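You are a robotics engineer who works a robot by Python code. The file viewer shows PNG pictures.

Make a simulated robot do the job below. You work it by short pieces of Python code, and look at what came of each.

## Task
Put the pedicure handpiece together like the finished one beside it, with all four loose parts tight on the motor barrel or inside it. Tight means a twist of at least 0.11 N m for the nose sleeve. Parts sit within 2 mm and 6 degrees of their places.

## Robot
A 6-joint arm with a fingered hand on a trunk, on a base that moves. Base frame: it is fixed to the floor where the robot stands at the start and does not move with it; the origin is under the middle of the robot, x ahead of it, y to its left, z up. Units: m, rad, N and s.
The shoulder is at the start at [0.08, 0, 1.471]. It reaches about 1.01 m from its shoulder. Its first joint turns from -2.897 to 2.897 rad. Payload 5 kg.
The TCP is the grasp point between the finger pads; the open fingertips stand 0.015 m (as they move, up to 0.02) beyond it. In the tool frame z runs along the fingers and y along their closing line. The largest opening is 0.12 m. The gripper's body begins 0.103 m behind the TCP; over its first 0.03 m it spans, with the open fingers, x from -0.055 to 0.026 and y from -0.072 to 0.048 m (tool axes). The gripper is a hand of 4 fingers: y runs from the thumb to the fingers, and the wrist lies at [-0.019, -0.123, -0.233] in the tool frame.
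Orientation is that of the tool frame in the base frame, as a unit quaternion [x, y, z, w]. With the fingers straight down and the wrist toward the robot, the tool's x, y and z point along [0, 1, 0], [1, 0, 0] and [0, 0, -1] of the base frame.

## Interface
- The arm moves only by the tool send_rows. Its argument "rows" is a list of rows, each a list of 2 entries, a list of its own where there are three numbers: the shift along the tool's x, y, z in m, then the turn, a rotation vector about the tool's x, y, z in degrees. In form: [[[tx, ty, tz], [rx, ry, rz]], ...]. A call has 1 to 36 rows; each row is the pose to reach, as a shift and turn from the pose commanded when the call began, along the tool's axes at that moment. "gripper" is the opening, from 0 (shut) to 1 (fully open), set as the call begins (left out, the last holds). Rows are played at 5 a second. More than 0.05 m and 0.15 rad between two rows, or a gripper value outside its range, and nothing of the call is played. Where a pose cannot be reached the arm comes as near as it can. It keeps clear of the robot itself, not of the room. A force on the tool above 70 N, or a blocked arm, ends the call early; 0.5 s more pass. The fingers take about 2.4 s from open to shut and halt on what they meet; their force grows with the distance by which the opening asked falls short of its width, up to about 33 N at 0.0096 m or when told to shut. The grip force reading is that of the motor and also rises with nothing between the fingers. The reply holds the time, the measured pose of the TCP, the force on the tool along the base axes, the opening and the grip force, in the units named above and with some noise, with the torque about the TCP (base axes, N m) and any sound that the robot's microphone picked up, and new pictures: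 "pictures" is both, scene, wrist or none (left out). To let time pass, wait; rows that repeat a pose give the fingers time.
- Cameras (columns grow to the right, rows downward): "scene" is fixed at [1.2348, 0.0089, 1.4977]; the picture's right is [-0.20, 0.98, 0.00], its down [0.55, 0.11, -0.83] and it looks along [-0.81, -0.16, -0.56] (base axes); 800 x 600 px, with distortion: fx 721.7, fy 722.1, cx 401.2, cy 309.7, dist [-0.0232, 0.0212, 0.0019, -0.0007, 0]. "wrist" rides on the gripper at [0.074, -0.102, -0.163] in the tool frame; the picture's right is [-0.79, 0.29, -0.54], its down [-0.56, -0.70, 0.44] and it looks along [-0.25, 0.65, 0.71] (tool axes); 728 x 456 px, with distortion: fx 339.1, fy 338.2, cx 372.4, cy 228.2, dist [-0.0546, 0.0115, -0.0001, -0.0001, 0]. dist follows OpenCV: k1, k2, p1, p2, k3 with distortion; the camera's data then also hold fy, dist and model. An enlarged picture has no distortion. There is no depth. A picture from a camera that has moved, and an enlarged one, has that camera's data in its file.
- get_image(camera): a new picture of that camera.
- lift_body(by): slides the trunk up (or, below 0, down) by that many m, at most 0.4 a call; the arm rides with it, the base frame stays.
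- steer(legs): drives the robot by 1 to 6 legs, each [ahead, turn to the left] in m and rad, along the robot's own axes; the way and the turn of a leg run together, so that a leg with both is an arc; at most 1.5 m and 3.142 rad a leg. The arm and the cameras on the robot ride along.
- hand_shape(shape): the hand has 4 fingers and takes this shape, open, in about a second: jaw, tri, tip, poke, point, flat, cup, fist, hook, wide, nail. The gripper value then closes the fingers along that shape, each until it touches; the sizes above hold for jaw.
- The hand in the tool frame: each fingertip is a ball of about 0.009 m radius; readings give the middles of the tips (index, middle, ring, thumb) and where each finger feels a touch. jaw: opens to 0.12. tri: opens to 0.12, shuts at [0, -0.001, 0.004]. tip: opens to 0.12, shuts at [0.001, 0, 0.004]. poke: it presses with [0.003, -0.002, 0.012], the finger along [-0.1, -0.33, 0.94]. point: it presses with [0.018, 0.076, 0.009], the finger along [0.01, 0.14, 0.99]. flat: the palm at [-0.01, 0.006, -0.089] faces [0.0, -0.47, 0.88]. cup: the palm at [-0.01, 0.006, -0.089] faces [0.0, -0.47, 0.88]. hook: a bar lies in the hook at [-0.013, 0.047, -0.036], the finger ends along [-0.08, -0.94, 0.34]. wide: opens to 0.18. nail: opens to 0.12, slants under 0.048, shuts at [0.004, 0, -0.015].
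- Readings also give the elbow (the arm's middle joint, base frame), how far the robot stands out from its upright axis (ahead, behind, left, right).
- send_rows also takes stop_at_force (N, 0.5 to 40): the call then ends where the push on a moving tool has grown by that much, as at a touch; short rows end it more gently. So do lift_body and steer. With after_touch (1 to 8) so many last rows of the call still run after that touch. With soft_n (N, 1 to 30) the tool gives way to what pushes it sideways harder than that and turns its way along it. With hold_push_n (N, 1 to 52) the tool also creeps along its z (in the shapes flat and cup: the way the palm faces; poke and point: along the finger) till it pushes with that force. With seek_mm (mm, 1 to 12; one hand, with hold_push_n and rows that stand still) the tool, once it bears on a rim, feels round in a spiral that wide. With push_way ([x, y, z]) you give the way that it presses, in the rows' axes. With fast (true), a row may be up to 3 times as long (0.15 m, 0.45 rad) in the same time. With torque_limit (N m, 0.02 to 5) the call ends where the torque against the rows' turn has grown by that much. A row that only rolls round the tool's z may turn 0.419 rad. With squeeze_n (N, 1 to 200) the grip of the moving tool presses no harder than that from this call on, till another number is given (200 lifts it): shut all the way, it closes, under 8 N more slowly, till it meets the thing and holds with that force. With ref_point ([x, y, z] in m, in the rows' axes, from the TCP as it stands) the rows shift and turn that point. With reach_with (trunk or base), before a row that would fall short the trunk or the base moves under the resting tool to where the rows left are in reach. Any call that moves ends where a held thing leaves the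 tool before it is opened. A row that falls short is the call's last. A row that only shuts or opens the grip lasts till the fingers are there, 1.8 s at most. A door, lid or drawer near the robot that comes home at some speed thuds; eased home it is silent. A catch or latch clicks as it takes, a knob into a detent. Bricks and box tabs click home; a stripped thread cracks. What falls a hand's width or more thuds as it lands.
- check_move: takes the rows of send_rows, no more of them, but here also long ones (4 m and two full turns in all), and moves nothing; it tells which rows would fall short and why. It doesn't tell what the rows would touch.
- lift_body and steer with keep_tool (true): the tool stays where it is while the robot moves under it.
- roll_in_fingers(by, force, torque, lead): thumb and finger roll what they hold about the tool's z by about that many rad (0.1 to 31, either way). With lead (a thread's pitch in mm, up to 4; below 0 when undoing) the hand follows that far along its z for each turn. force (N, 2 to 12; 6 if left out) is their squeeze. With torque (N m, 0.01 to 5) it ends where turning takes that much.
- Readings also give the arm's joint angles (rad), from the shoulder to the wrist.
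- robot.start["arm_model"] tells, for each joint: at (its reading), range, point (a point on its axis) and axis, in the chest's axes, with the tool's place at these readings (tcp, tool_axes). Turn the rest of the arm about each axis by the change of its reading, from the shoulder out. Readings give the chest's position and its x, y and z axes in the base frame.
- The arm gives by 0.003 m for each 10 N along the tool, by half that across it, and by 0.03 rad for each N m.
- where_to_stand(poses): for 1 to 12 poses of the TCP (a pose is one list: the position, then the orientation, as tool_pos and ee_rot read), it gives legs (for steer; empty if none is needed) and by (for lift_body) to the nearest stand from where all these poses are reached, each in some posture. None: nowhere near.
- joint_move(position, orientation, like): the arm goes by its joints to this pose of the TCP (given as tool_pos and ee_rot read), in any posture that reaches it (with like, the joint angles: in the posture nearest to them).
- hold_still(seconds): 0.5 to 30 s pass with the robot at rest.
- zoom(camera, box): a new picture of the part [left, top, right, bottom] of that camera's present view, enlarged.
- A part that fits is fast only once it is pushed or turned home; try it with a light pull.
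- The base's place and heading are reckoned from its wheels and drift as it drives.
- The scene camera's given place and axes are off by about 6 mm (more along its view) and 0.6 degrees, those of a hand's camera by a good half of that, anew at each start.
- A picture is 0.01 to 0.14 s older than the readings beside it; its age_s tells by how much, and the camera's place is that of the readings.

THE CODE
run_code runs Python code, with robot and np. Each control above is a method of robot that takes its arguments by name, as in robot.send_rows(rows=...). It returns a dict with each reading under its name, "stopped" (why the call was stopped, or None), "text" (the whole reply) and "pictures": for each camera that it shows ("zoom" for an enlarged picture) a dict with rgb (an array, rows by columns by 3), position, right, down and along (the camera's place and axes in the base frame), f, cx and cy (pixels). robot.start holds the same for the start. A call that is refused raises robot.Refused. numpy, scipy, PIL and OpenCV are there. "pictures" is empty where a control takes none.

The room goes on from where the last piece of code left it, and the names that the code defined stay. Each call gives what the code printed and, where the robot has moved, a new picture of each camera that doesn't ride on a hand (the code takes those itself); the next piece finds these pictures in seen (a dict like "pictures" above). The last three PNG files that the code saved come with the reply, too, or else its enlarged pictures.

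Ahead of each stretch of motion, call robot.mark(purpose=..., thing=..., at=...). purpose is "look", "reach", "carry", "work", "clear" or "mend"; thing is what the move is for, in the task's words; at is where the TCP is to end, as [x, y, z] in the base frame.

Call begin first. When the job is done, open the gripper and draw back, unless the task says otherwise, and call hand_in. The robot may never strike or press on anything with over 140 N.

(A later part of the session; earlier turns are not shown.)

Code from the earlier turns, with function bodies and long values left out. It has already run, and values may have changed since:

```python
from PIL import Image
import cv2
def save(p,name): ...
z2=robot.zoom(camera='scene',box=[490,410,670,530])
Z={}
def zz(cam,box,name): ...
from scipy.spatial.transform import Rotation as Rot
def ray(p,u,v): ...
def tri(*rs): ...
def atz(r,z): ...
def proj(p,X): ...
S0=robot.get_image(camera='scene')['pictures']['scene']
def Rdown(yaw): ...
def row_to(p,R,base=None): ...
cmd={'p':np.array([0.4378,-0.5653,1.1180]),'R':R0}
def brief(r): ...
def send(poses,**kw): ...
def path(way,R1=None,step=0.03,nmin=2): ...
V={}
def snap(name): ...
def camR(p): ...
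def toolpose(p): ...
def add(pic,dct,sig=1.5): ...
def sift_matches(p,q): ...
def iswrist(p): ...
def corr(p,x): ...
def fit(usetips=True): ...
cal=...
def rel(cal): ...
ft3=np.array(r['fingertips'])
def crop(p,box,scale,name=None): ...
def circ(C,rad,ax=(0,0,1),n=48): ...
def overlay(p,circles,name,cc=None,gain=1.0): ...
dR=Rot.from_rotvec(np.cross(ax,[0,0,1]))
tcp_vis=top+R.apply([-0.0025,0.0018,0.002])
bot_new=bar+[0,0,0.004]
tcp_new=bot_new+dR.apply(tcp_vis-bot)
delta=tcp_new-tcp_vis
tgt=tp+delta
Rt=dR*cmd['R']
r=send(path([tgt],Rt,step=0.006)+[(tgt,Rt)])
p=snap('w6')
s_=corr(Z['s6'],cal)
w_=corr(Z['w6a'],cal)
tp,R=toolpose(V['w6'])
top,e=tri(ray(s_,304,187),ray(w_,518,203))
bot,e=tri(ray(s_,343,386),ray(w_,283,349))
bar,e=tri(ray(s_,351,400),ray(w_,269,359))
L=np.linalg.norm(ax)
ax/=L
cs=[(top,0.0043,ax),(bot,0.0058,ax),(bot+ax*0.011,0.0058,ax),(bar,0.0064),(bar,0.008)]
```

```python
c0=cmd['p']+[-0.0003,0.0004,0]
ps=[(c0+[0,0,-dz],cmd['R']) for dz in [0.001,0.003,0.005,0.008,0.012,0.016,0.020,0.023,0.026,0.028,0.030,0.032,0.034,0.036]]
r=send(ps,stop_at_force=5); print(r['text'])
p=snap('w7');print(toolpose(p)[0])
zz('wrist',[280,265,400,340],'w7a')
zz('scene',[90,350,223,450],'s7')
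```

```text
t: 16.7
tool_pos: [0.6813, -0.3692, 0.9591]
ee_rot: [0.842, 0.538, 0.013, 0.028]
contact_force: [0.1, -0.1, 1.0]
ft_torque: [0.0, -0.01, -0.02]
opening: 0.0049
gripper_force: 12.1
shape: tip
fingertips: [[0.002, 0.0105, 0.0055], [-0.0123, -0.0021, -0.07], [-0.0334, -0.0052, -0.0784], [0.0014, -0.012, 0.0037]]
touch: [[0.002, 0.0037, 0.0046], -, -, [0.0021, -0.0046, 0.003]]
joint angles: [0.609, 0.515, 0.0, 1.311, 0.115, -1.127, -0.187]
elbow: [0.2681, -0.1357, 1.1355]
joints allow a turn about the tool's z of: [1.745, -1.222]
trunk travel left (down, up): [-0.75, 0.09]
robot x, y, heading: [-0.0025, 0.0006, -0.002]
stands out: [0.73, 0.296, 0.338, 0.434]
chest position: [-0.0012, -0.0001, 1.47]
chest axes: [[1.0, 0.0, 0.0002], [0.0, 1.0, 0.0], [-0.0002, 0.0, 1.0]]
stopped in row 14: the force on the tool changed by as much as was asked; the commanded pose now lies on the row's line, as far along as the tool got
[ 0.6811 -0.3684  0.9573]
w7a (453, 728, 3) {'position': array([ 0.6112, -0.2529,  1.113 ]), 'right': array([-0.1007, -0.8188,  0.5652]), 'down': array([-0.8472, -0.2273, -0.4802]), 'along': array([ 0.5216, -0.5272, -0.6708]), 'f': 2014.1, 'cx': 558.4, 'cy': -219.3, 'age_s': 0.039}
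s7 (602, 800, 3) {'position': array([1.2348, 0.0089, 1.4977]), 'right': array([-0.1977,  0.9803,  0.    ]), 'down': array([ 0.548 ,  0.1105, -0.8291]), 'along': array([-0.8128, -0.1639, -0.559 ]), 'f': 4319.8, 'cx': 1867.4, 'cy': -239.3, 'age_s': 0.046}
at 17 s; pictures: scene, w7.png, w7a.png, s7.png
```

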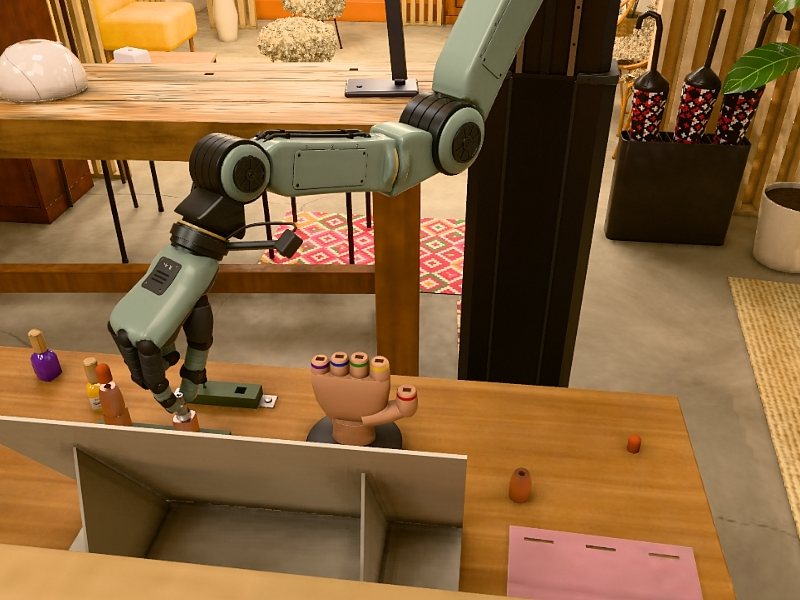

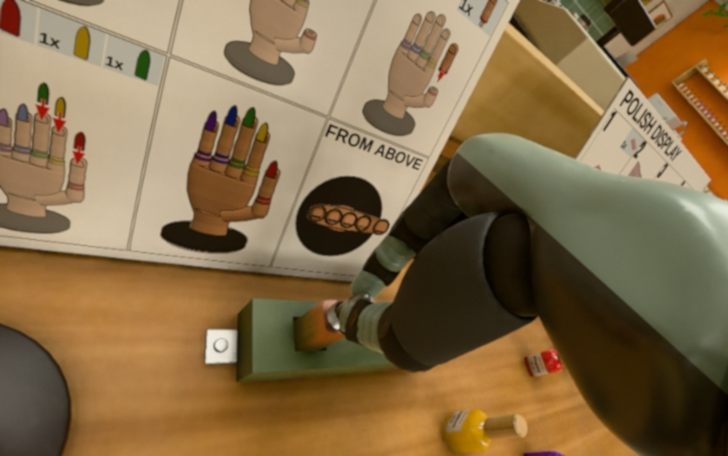

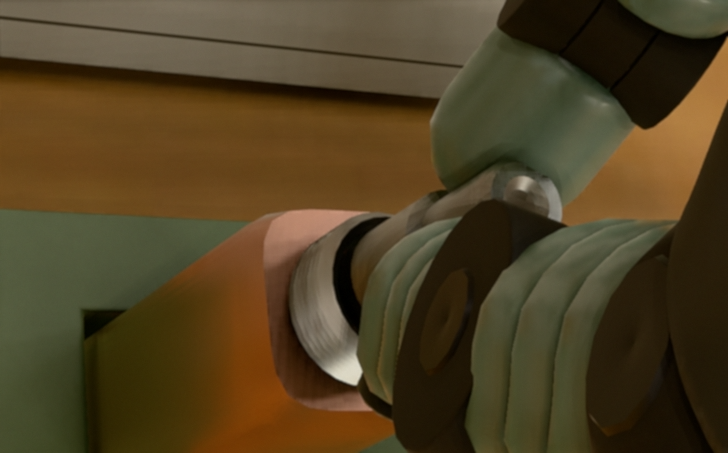

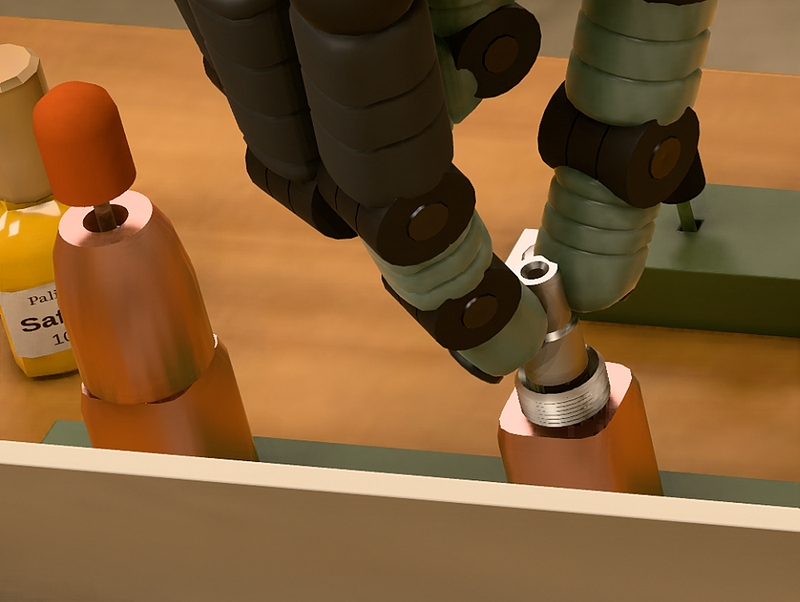

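```python
robot.mark(purpose='work',thing='press the spindle home in the motor barrel',at=[0.681,-0.369,0.955])
def sptop(name):
    p=robot.zoom(camera='scene',box=[140,360,220,440])['pictures']['zoom'];Z[name]=p;save(p,name+'.png');return p
sptop('q0')
down=list(map(float,cmd['R'].inv().apply([0,0,-1])))
r=robot.send_rows(rows=[[[0,0,0],[0,0,0]]]*8,hold_push_n=12,push_way=down,squeeze_n=18);print(r['text'])
p=snap('w8');print(toolpose(p)[0]);sptop('q1')
import os;os.remove('w8.png')
```

```text
t: 18.4
tool_pos: [0.683, -0.3699, 0.9568]
ee_rot: [0.843, 0.537, 0.014, 0.031]
contact_force: [-2.1, 0.7, 12.0]
mean force: [-0.81, 0.03, 8.87]
ft_torque: [0.02, -0.02, -0.04]
opening: 0.0048
gripper_force: 18.0
shape: tip
fingertips: [[0.0029, 0.0102, 0.0041], [-0.0123, -0.0021, -0.07], [-0.0334, -0.0052, -0.0784], [0.0014, -0.012, 0.0037]]
touch: [[0.0017, 0.0029, 0.0047], -, -, [0.0008, -0.0052, 0.0039]]
joint angles: [0.607, 0.515, 0.0, 1.3, 0.117, -1.112, -0.188]
elbow: [0.2681, -0.1357, 1.1355]
joints allow a turn about the tool's z of: [1.745, -1.222]
trunk travel left (down, up): [-0.75, 0.09]
robot x, y, heading: [-0.0025, 0.0006, -0.002]
stands out: [0.73, 0.296, 0.338, 0.434]
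chest position: [-0.0011, 0.0011, 1.4706]
chest axes: [[1.0, 0.0, 0.0012], [0.0, 1.0, -0.0006], [-0.0012, 0.0006, 1.0]]
[ 0.6828 -0.3699  0.9566]
at 18 s; pictures: scene, q0.png, q1.png
```

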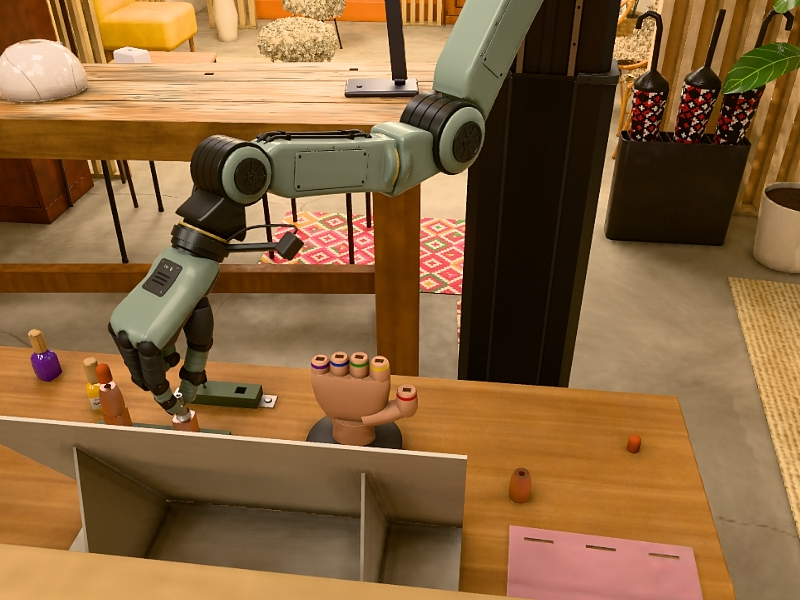

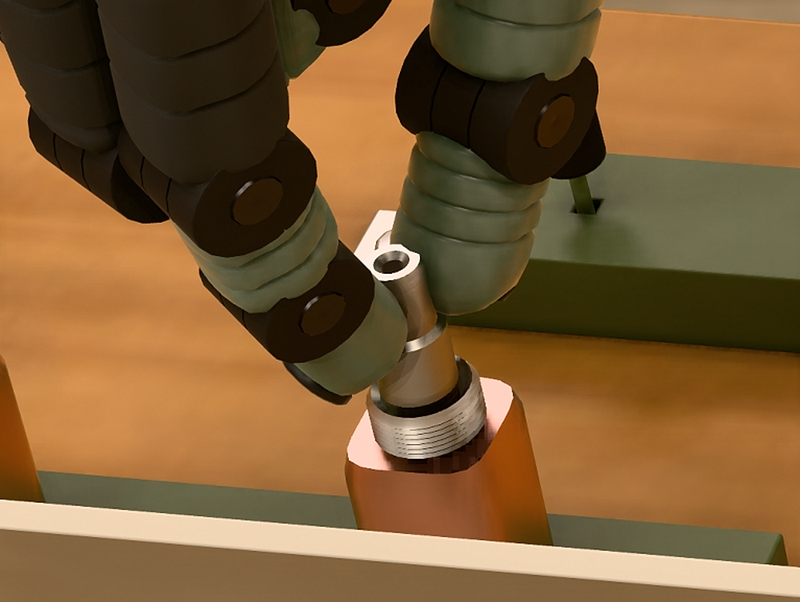

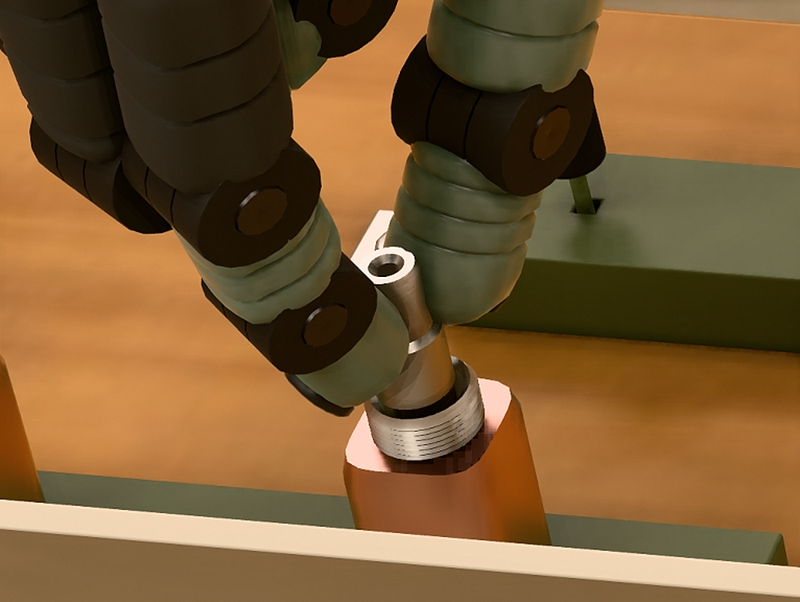

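```python
ims=[]
for i in range(6):
    p=robot.zoom(camera='scene',box=[85,358,135,408])['pictures']['zoom'];ims.append(np.asarray(p['rgb']).astype(float))
p=dict(p);p['rgb']=np.clip((np.mean(ims,0)/255)**0.7*255,0,255);Z['fin']=p;save(p,'fin.png');print({k:v for k,v in p.items() if k!='rgb'})
q=crop(Z['w1b'],[560,50,728,200],5);q['rgb']=(q['rgb']/255)**0.7*255;save(q,'finw.png');Z['finw']=q
s_=corr(Z['q0'],cal);o,d=ray(s_,391,263);t=((np.array([0.6811,-0.3629])-o[:2])@d[:2])/(d[:2]@d[:2]);print('spindle top',o+t*d)
```

```text
{'position': array([1.2348, 0.0089, 1.4977]), 'right': array([-0.1977,  0.9803,  0.    ]), 'down': array([ 0.548 ,  0.1105, -0.8291]), 'along': array([-0.8128, -0.1639, -0.559 ]), 'f': 8664.4, 'cx': 3903.4, 'cy': -577.7, 'age_s': 0.027}
spindle top [ 0.6817 -0.3638  0.9607]
at 18 s; pictures: fin.png, finw.png
```

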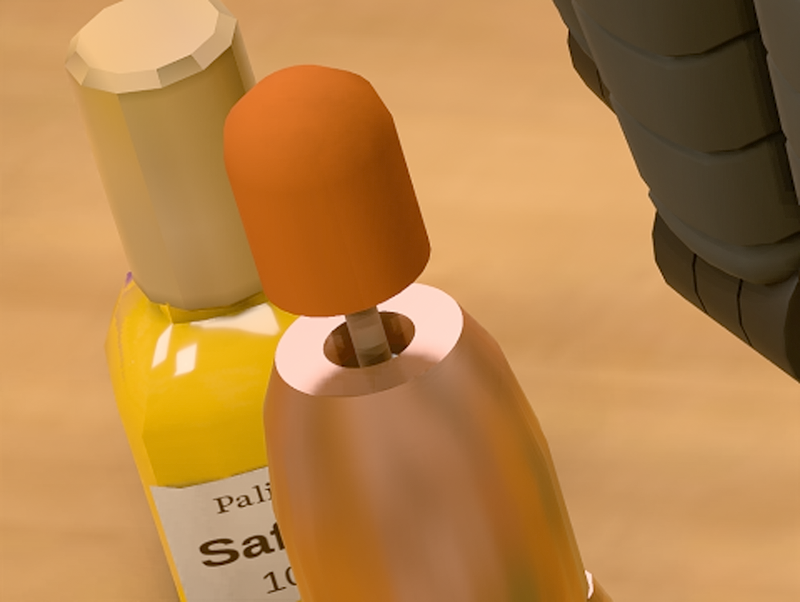

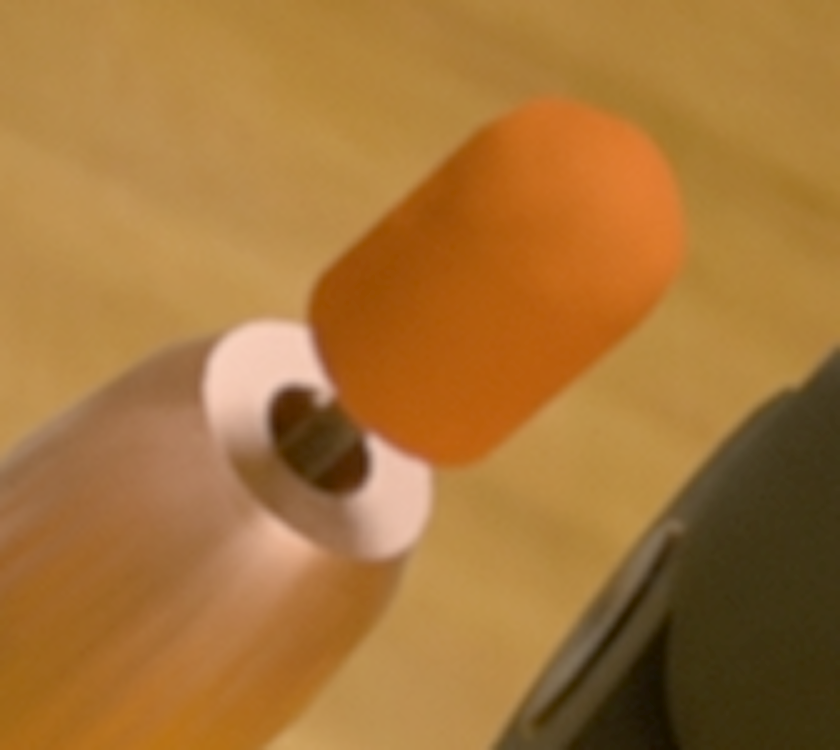

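```python
def onaxis(p,u,v,xy):
    o,d=ray(p,u,v);t=((np.array(xy)-o[:2])@d[:2])/(d[:2]@d[:2]);return o+t*d
f_=corr(Z['fin'],cal)
fs,e=tri(ray(f_,369,339),ray(corr(Z['finw'],cal),319,439));print('fs',fs,e)
fs2=onaxis(f_,369,339,fs[:2]);print(fs2)
for z in (0.003,0.004,0.005,0.006,0.007):
    X=atz(ray(f_,395,354),fs2[2]-z);print(z,np.linalg.norm((X-fs2)[:2]))
print('hole r',np.linalg.norm(atz(ray(f_,415,328),fs2[2])-fs2),np.linalg.norm(atz(ray(f_,324,349),fs2[2])-fs2))
a_=corr(Z['a'],cal)
ba=onaxis(a_,621,368,[0.6811,-0.3629]);print('ba',ba)
cs=[(fs2,0.0037),(fs2,0.0077),(fs2-[0,0,0.036],0.0125),(ba,0.008),(ba-[0,0,0.0075],0.008),(fs2+[0,0,0.0095],0.0073),(fs2+[0,0,0.024],0.0073)]
overlay(crop(Z['a'],[70,60,330,470],2.5),cs,'o1');overlay(crop(Z['a'],[530,310,730,470],4),cs,'o2')
```

```text
fs [ 0.6887 -0.4487  0.9639] [0.0002, 0.0002]
[ 0.6886 -0.4486  0.9637]
0.003 0.001943274168005807
0.004 0.002624690867803986
0.005 0.003659935853272374
0.006 0.004826458265399357
0.007 0.00604877747683394
hole r 0.004195570062426835 0.004081434298117198
ba [ 0.6811 -0.3628  0.9353]
at 18 s; pictures: o1.png, o2.png
```

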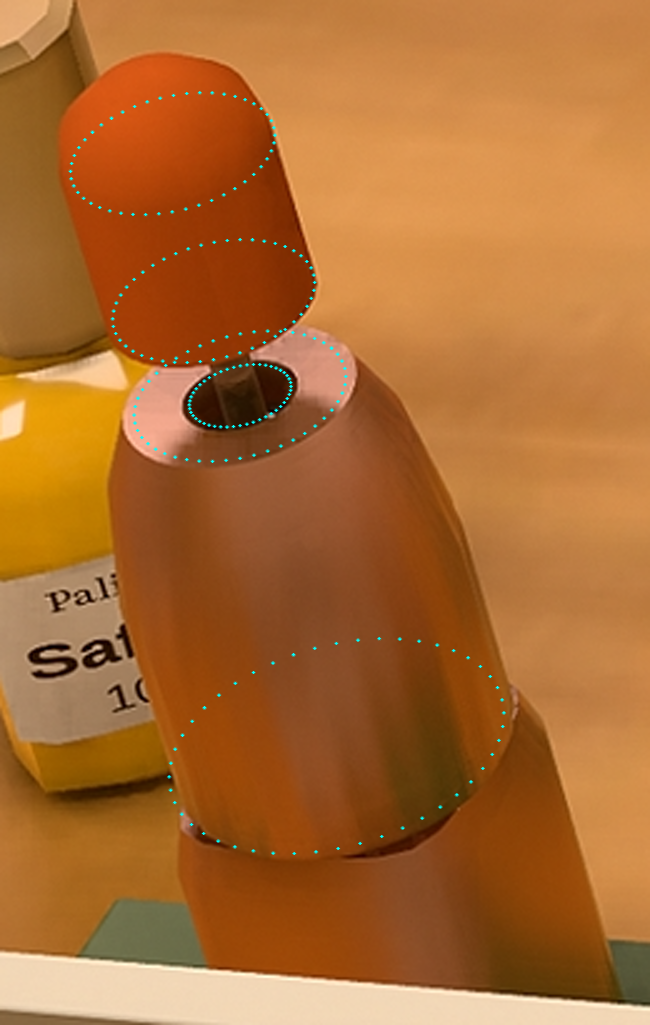

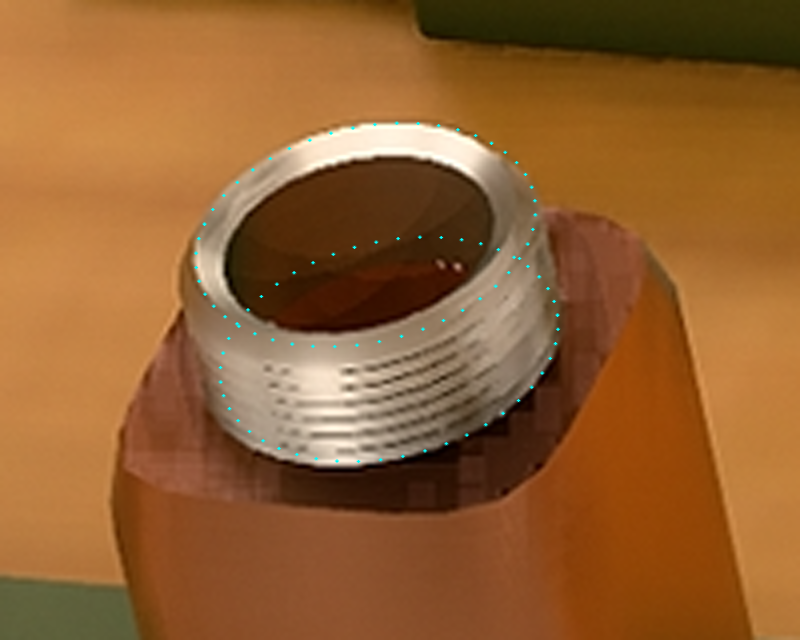

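```python
sh=list(map(float,cmd['R'].inv().apply([-0.002,0.002,0])))
rows=[[[x*min(1,(i+1)/5) for x in sh],[0,0,0]] for i in range(10)]
r=robot.send_rows(rows=rows,hold_push_n=23,push_way=down,squeeze_n=28);print(r['text'])
p=robot.get_image(camera='wrist')['pictures']['wrist'];print(toolpose(p)[0]);sptop('q2')
```

```text
t: 20.7
tool_pos: [0.6824, -0.3694, 0.9564]
ee_rot: [0.843, 0.536, 0.017, 0.037]
contact_force: [1.0, -0.2, 22.0]
mean force: [0.34, -0.28, 22.17]
ft_torque: [0.01, -0.08, -0.01]
opening: 0.0039
gripper_force: 28.2
shape: tip
fingertips: [[0.0022, 0.0099, 0.0051], [-0.0123, -0.0021, -0.07], [-0.0334, -0.0052, -0.0784], [0.0004, -0.0107, 0.0017]]
touch: [[0.0013, 0.0054, 0.0059], -, -, [0.0, -0.0062, 0.0032]]
joint angles: [0.607, 0.506, 0.0, 1.307, 0.119, -1.098, -0.188]
elbow: [0.2684, -0.1312, 1.1327]
joints allow a turn about the tool's z of: [1.745, -1.047]
trunk travel left (down, up): [-0.75, 0.09]
robot x, y, heading: [-0.0025, 0.0006, -0.002]
stands out: [0.728, 0.296, 0.338, 0.432]
chest position: [-0.0028, 0.0021, 1.4722]
chest axes: [[1.0, 0.0, 0.002], [0.0, 1.0, -0.001], [-0.002, 0.001, 1.0]]
[ 0.6823 -0.3691  0.9563]
at 21 s; pictures: scene, q2.png
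```

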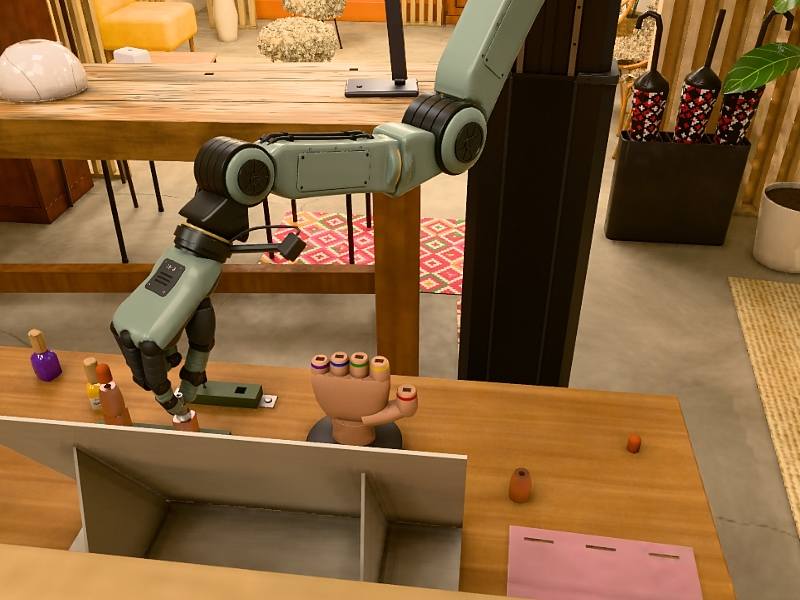

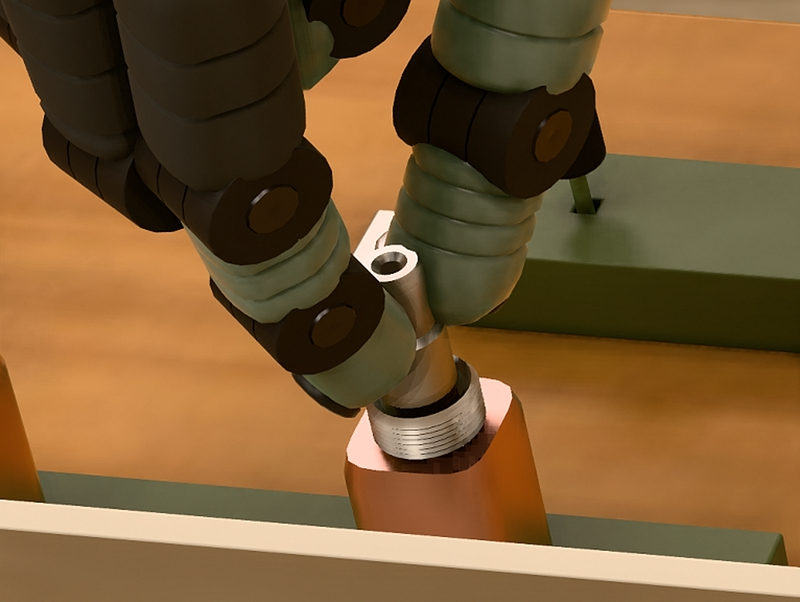

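```python
def relrows(ds,R=None):
    R=R or cmd['R']
    return [[list(map(float,R.inv().apply(d))),[0,0,0]] for d in ds]
robot.mark(purpose='work',thing='light pull on the spindle',at=[0.681,-0.369,0.960])
ds=[np.array([0.002,-0.002,0.0105])*k for k in(0.25,0.5,0.75,0.9,1,1,1)]
r=robot.send_rows(rows=relrows(ds),squeeze_n=10);print(r['text'])
p=robot.get_image(camera='wrist')['pictures']['wrist'];print(toolpose(p)[0]);sptop('q3')
```

```text
t: 22.1
tool_pos: [0.6832, -0.3704, 0.956]
ee_rot: [0.843, 0.537, 0.014, 0.03]
contact_force: [0.0, 0.5, 7.7]
mean force: [0.04, 0.76, 7.57]
ft_torque: [0.02, 0.0, -0.04]
opening: 0.0059
gripper_force: 10.0
shape: tip
fingertips: [[0.0028, 0.0093, 0.005], [-0.0123, -0.0021, -0.07], [-0.0334, -0.0052, -0.0784], [0.0005, -0.0126, 0.0027]]
touch: [[0.0017, 0.0046, 0.005], -, -, [0.0011, -0.0058, 0.0042]]
joint angles: [0.607, 0.513, 0.0, 1.304, 0.117, -1.115, -0.188]
elbow: [0.2738, -0.1332, 1.1348]
joints allow a turn about the tool's z of: [1.745, -1.222]
trunk travel left (down, up): [-0.75, 0.09]
robot x, y, heading: [-0.0025, 0.0006, -0.002]
stands out: [0.73, 0.296, 0.338, 0.434]
chest position: [-0.0007, -0.0002, 1.4712]
chest axes: [[1.0, 0.0, 0.0007], [0.0, 1.0, -0.0004], [-0.0007, 0.0004, 1.0]]
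[ 0.6828 -0.3692  0.9568]
at 22 s; pictures: scene, q3.png
```

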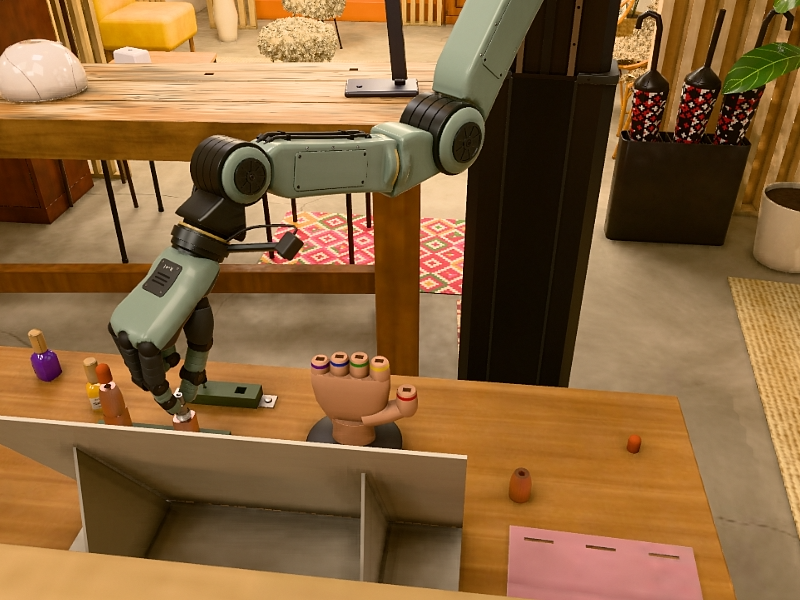

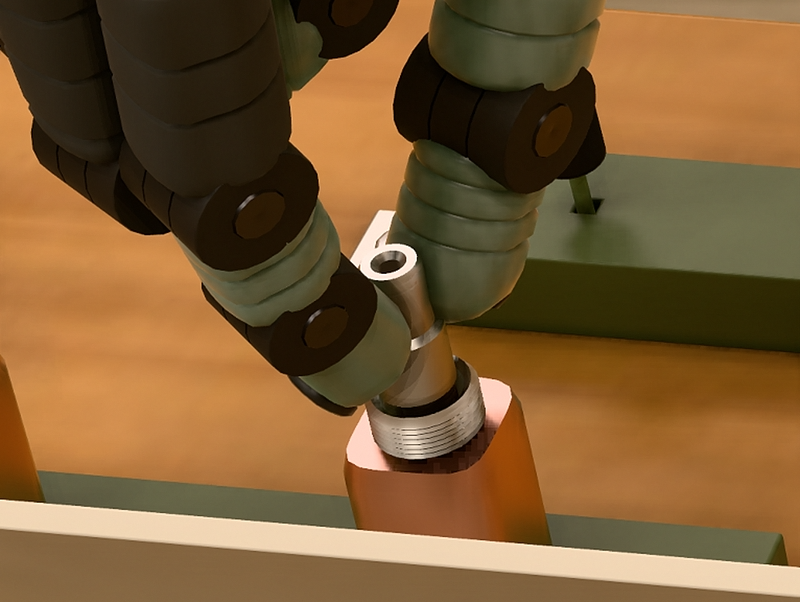

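```python
ds=[np.array([-0.0003,0.0003,0.008])*k for k in(0.3,0.6,0.85,1,1,1,1)]
r=robot.send_rows(rows=relrows(ds));print(r['text'])
p=robot.get_image(camera='wrist')['pictures']['wrist'];print(toolpose(p)[0]);sptop('q4')
```

```text
t: 23.7
tool_pos: [0.6813, -0.3698, 0.9593]
ee_rot: [0.843, 0.537, 0.013, 0.028]
contact_force: [0.9, -0.4, -0.2]
mean force: [0.07, -0.31, -0.04]
ft_torque: [0.01, -0.03, -0.01]
opening: 0.0052
gripper_force: 10.1
shape: tip
fingertips: [[0.003, 0.0095, 0.0047], [-0.0123, -0.0021, -0.07], [-0.0334, -0.0052, -0.0784], [-0.0001, -0.0124, 0.0034]]
touch: [[0.0018, 0.0046, 0.0061], -, -, [0.0003, -0.0056, 0.0028]]
joint angles: [0.607, 0.513, 0.0, 1.316, 0.115, -1.131, -0.187]
elbow: [0.2738, -0.1332, 1.1348]
joints allow a turn about the tool's z of: [1.745, -1.222]
trunk travel left (down, up): [-0.75, 0.09]
robot x, y, heading: [-0.0025, 0.0006, -0.002]
stands out: [0.729, 0.296, 0.338, 0.434]
chest position: [-0.0007, -0.0004, 1.4702]
chest axes: [[1.0, 0.0, -0.0001], [0.0, 1.0, 0.0002], [0.0001, -0.0002, 1.0]]
[ 0.6817 -0.3686  0.9591]
at 24 s; pictures: scene, q4.png
```

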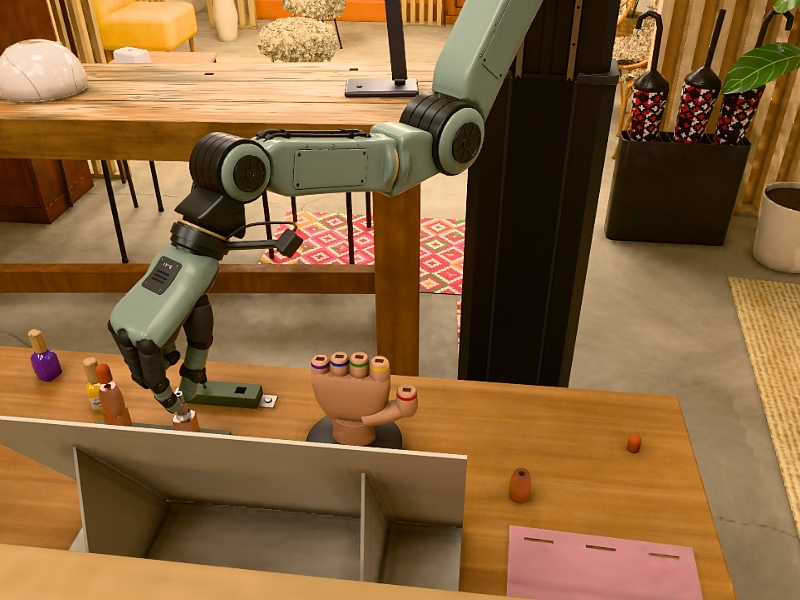

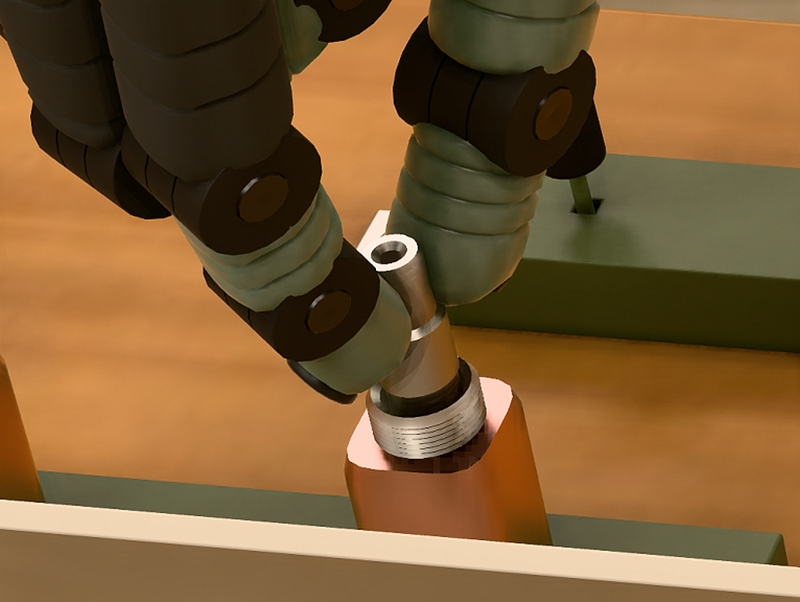

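```python
robot.mark(purpose='carry',thing='spindle back onto its seat',at=[0.6815,-0.369,0.956])
ds=[np.array([0,0,-0.004])*k for k in(0.5,0.9,1,1)]
r=robot.send_rows(rows=relrows(ds));brief(r);print(r.get('mean force'))
def wp(): return robot.get_image(camera='wrist')['pictures']['wrist']
robot.mark(purpose='clear',thing='spindle',at=[0.675,-0.36,1.02])
r=robot.send_rows(rows=relrows([np.zeros(3),np.array([0,0,0.0005]),np.array([0,0,0.001])]),gripper=0.2);brief(r)
tp,R=toolpose(wp());cmd['p']=tp;print(tp,(cmd['R'].inv()*R).as_rotvec(degrees=True))
sptop('q5')
S0c=corr(S0,cal)
z2c=corr(z2['pictures']['zoom'],cal)
print('sleeve top',atz(ray(z2c,142,314),0.852+0.036),'base',atz(ray(z2c,132,411),0.852),'cap base',atz(ray(z2c,635,207),0.852))
```

```text
{'t': 24.6, 'stopped': None, 'tool_pos': [0.681, -0.3693, 0.9565], 'ee_rot': [0.843, 0.537, 0.013, 0.03], 'contact_force': [0.2, -0.3, 3.9], 'ft_torque': [0.02, 0.02, -0.02], 'opening': 0.0052, 'gripper_force': 10.1, 'fingertips': [[0.003, 0.0095, 0.0047], [-0.0123, -0.0021, -0.07], [-0.0334, -0.0052, -0.0784], [-0.0001, -0.0124, 0.0034]]}
None
{'t': 27.4, 'stopped': None, 'tool_pos': [0.6813, -0.3683, 0.9566], 'ee_rot': [0.843, 0.537, 0.013, 0.028], 'contact_force': [0.4, -0.6, -0.1], 'ft_torque': [0.0, 0.01, 0.02], 'opening': 0.0221, 'gripper_force': 0.1, 'fingertips': [[0.0009, 0.0209, 0.0047], [-0.0104, -0.0041, -0.0561], [-0.0325, -0.008, -0.0661], [0.0005, -0.0231, 0.004]]}
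[ 0.6825 -0.3685  0.9567] [-0.0692  0.1103 -0.0508]
sleeve top [0.6468 0.0331 0.888 ] base [0.6476 0.0346 0.852 ] cap base [0.5399 0.1715 0.852 ]
at 27 s; pictures: scene, q5.png
```

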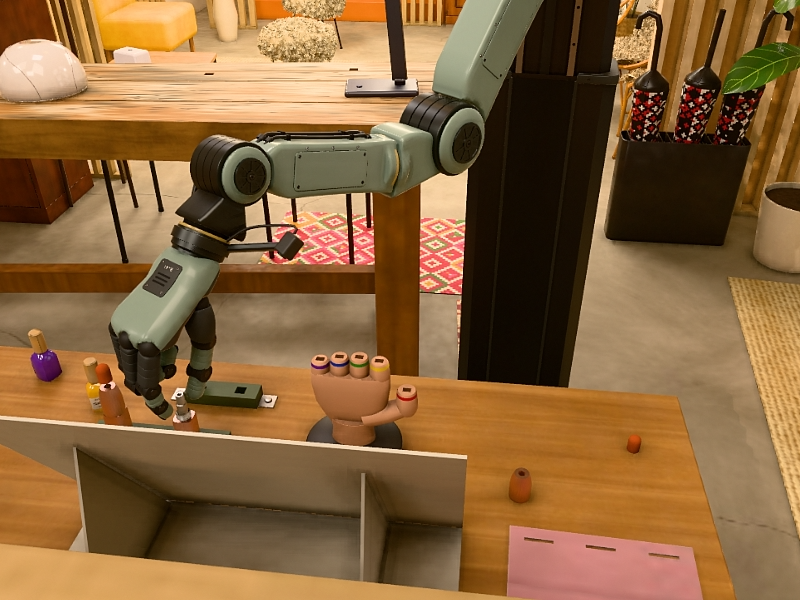

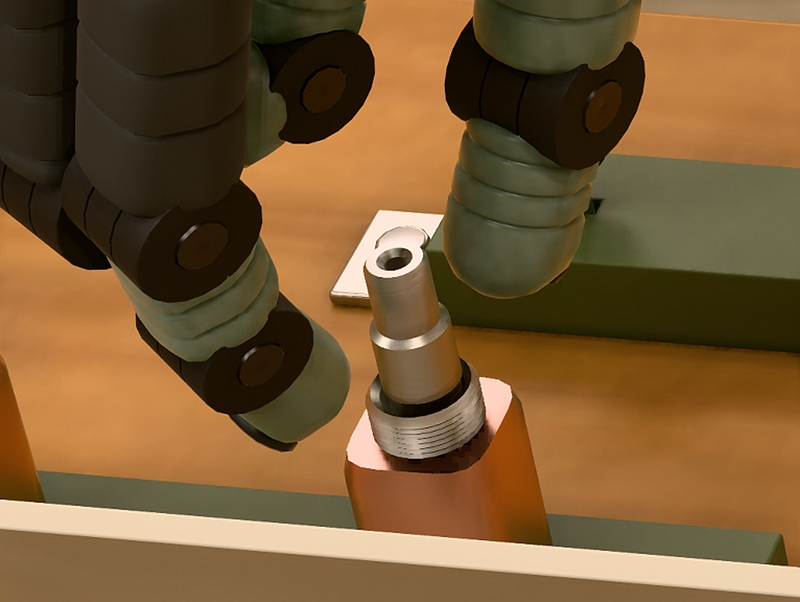

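```python
V['w9']=wp();zz('wrist',[310,250,430,325],'w9a')
robot.mark(purpose='reach',thing='nose sleeve',at=[0.648,0.031,0.872])
c0=cmd['p'].copy()
ps=path([c0+[-0.001,0,0.03],[0.672,-0.335,1.035],[0.655,-0.21,1.055],[0.648,-0.07,1.035],[0.647,0.015,0.97],[0.647,0.030,0.925]],Rdown(-28),step=0.038)
print(len(ps),[np.round(p[0],3).tolist() for p in ps[:6]])
r=send(ps,gripper=0.37);brief(r)
p=snap('w10');print(toolpose(p)[0])
zz('wrist',[280,240,440,340],'w10a')
zz('scene',[455,410,588,510],'s10')
```

```text
w9a (453, 728, 3) {'position': array([ 0.6128, -0.253 ,  1.1125]), 'right': array([-0.1003, -0.8187,  0.5654]), 'down': array([-0.8478, -0.2271, -0.4792]), 'along': array([ 0.5207, -0.5274, -0.6713]), 'f': 2028.1, 'cx': 378.3, 'cy': -130.9, 'age_s': 0.037}
21 [[0.682, -0.369, 0.96], [0.682, -0.369, 0.97], [0.682, -0.369, 0.985], [0.679, -0.363, 1.005], [0.675, -0.347, 1.027], [0.67, -0.326, 1.038]]
{'t': 31.9, 'stopped': None, 'tool_pos': [0.6452, 0.03, 0.9245], 'ee_rot': [0.856, 0.516, 0.002, 0.002], 'contact_force': [0.2, -0.3, 0.0], 'ft_torque': [-0.02, 0.02, 0.0], 'opening': 0.0399, 'gripper_force': 0.0, 'fingertips': [[-0.0009, 0.0314, 0.0055], [-0.0104, -0.0041, -0.0561], [-0.0325, -0.008, -0.0661], [0.0003, -0.0315, 0.0043]]}
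[0.6456 0.0297 0.9232]
w10a (453, 728, 3) {'position': array([0.589 , 0.1436, 1.0853]), 'right': array([-0.1181, -0.8301,  0.5451]), 'down': array([-0.8787, -0.1684, -0.4467]), 'along': array([ 0.4626, -0.5317, -0.7094]), 'f': 1515.8, 'cx': 420.2, 'cy': -52.9, 'age_s': 0.04}
s10 (602, 800, 3) {'position': array([1.2348, 0.0089, 1.4977]), 'right': array([-0.1977,  0.9803,  0.    ]), 'down': array([ 0.548 ,  0.1105, -0.8291]), 'along': array([-0.8128, -0.1639, -0.559 ]), 'f': 4327.8, 'cx': -323.1, 'cy': -600.8, 'age_s': 0.047}
at 32 s; pictures: scene, w10.png, w10a.png, s10.png
```

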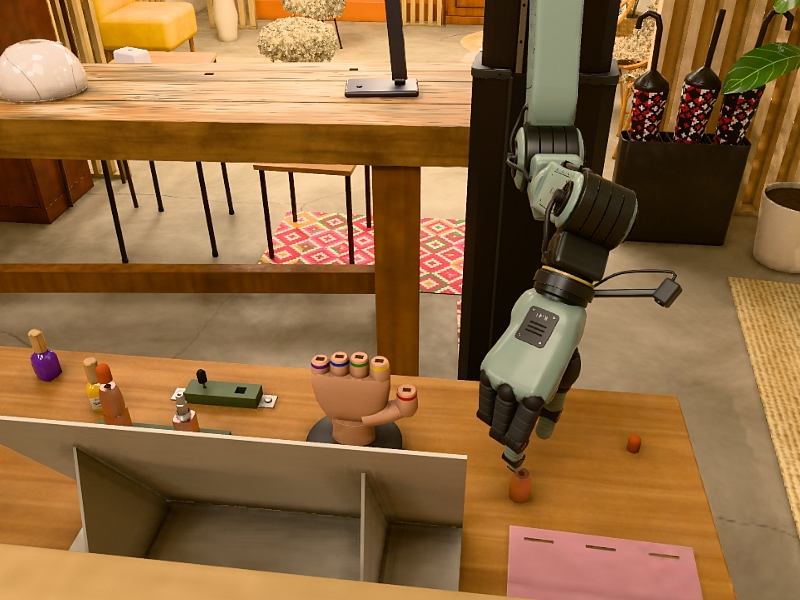

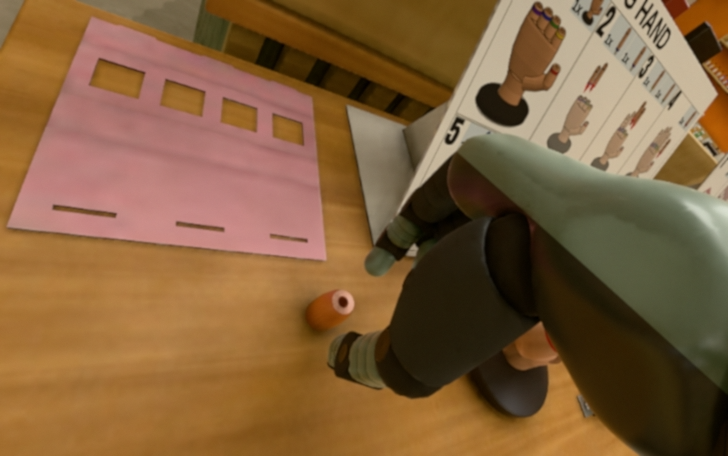

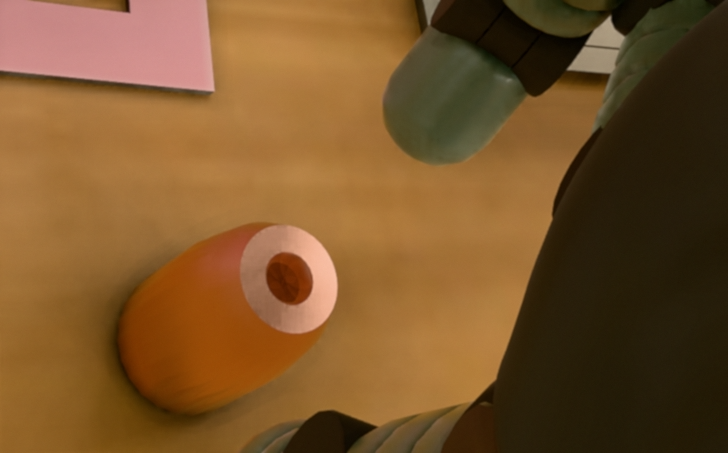

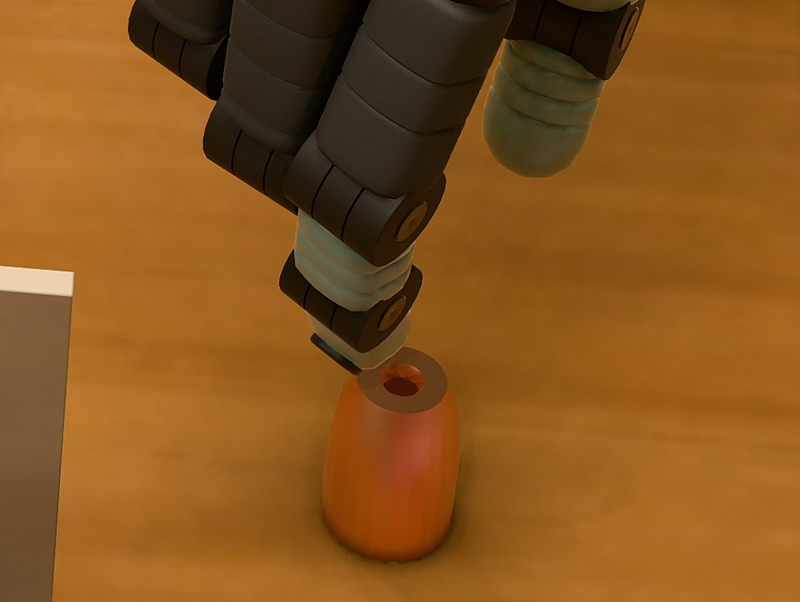

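```python
def anchor(p,uv,X):
    q=corr(p,cal);o,d=ray(q,*uv);e=(X-o)-((X-o)@d)*d;q['position']=q['position']+e;return q,e
ft=np.array(r['fingertips']);tp,R=toolpose(V['w10'])
w_,e1=anchor(Z['w10a'],(443,106),tp+R.apply(ft[0]))
s_,e2=anchor(Z['s10'],(534,129),tp+R.apply(ft[3]))
print(R.inv().apply(e1),e2)
st,e=tri(ray(w_,289,279),ray(s_,403,380));print('sleeve top',st,e)
print('plain',tri(ray(corr(Z['w10a'],cal),289,279),ray(corr(Z['s10'],cal),403,380)))
for nm,(wn,uv,sn,uv2,f3) in {'w2':('w2a',(511,65),'s2',(531,140.5),[[0.0003,0.0264,0.0043],[0.0003,-0.0275,0.0036]]),'w3':('w3a',(323,182),'s3',(508,221),[ft3[0],ft3[3]])}.items():
    t_,R_=toolpose(V[nm]);print(nm,R_.inv().apply(anchor(Z[wn],uv,t_+R_.apply(f3[0]))[1]),anchor(Z[sn],uv2,t_+R_.apply(f3[1]))[1])
def overlay2(q,circles,name,gain=1.0):
    im=np.clip(np.asarray(q['rgb']).astype(float)*gain,0,255).astype(np.uint8).copy()
    for cs in circles:
        for X in circ(*cs):
            u=proj(q,X);cv2.circle(im,(int(round(u[0]*8)),int(round(u[1]*8))),8,(0,255,255),-1,cv2.LINE_AA,3)
    Image.fromarray(im).save(name+'.png')
w_['rgb']=Z['w10a']['rgb'];s_['rgb']=Z['s10']['rgb']
cs=[(st,0.0083),(st-[0,0,0.036],0.0128),(st-[0,0,0.020],0.0122)]
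overlay2(crop(w_,[90,190,370,440],3),cs,'o1');overlay2(crop(s_,[290,320,490,590],3),cs,'o2')
```

```text
[-0.0029  0.0005 -0.0016] [ 0.0057 -0.0074 -0.0069]
sleeve top [0.6558 0.0251 0.885 ] [0.0007, 0.0007]
plain (array([0.653 , 0.0331, 0.8941]), [0.0002, 0.0002])
w2 [-0.0024  0.0006 -0.0015] [ 0.002  -0.0027 -0.0009]
w3 [-0.0024  0.0016 -0.0022] [ 0.0027 -0.0052 -0.0002]
at 32 s; pictures: o1.png, o2.png
```

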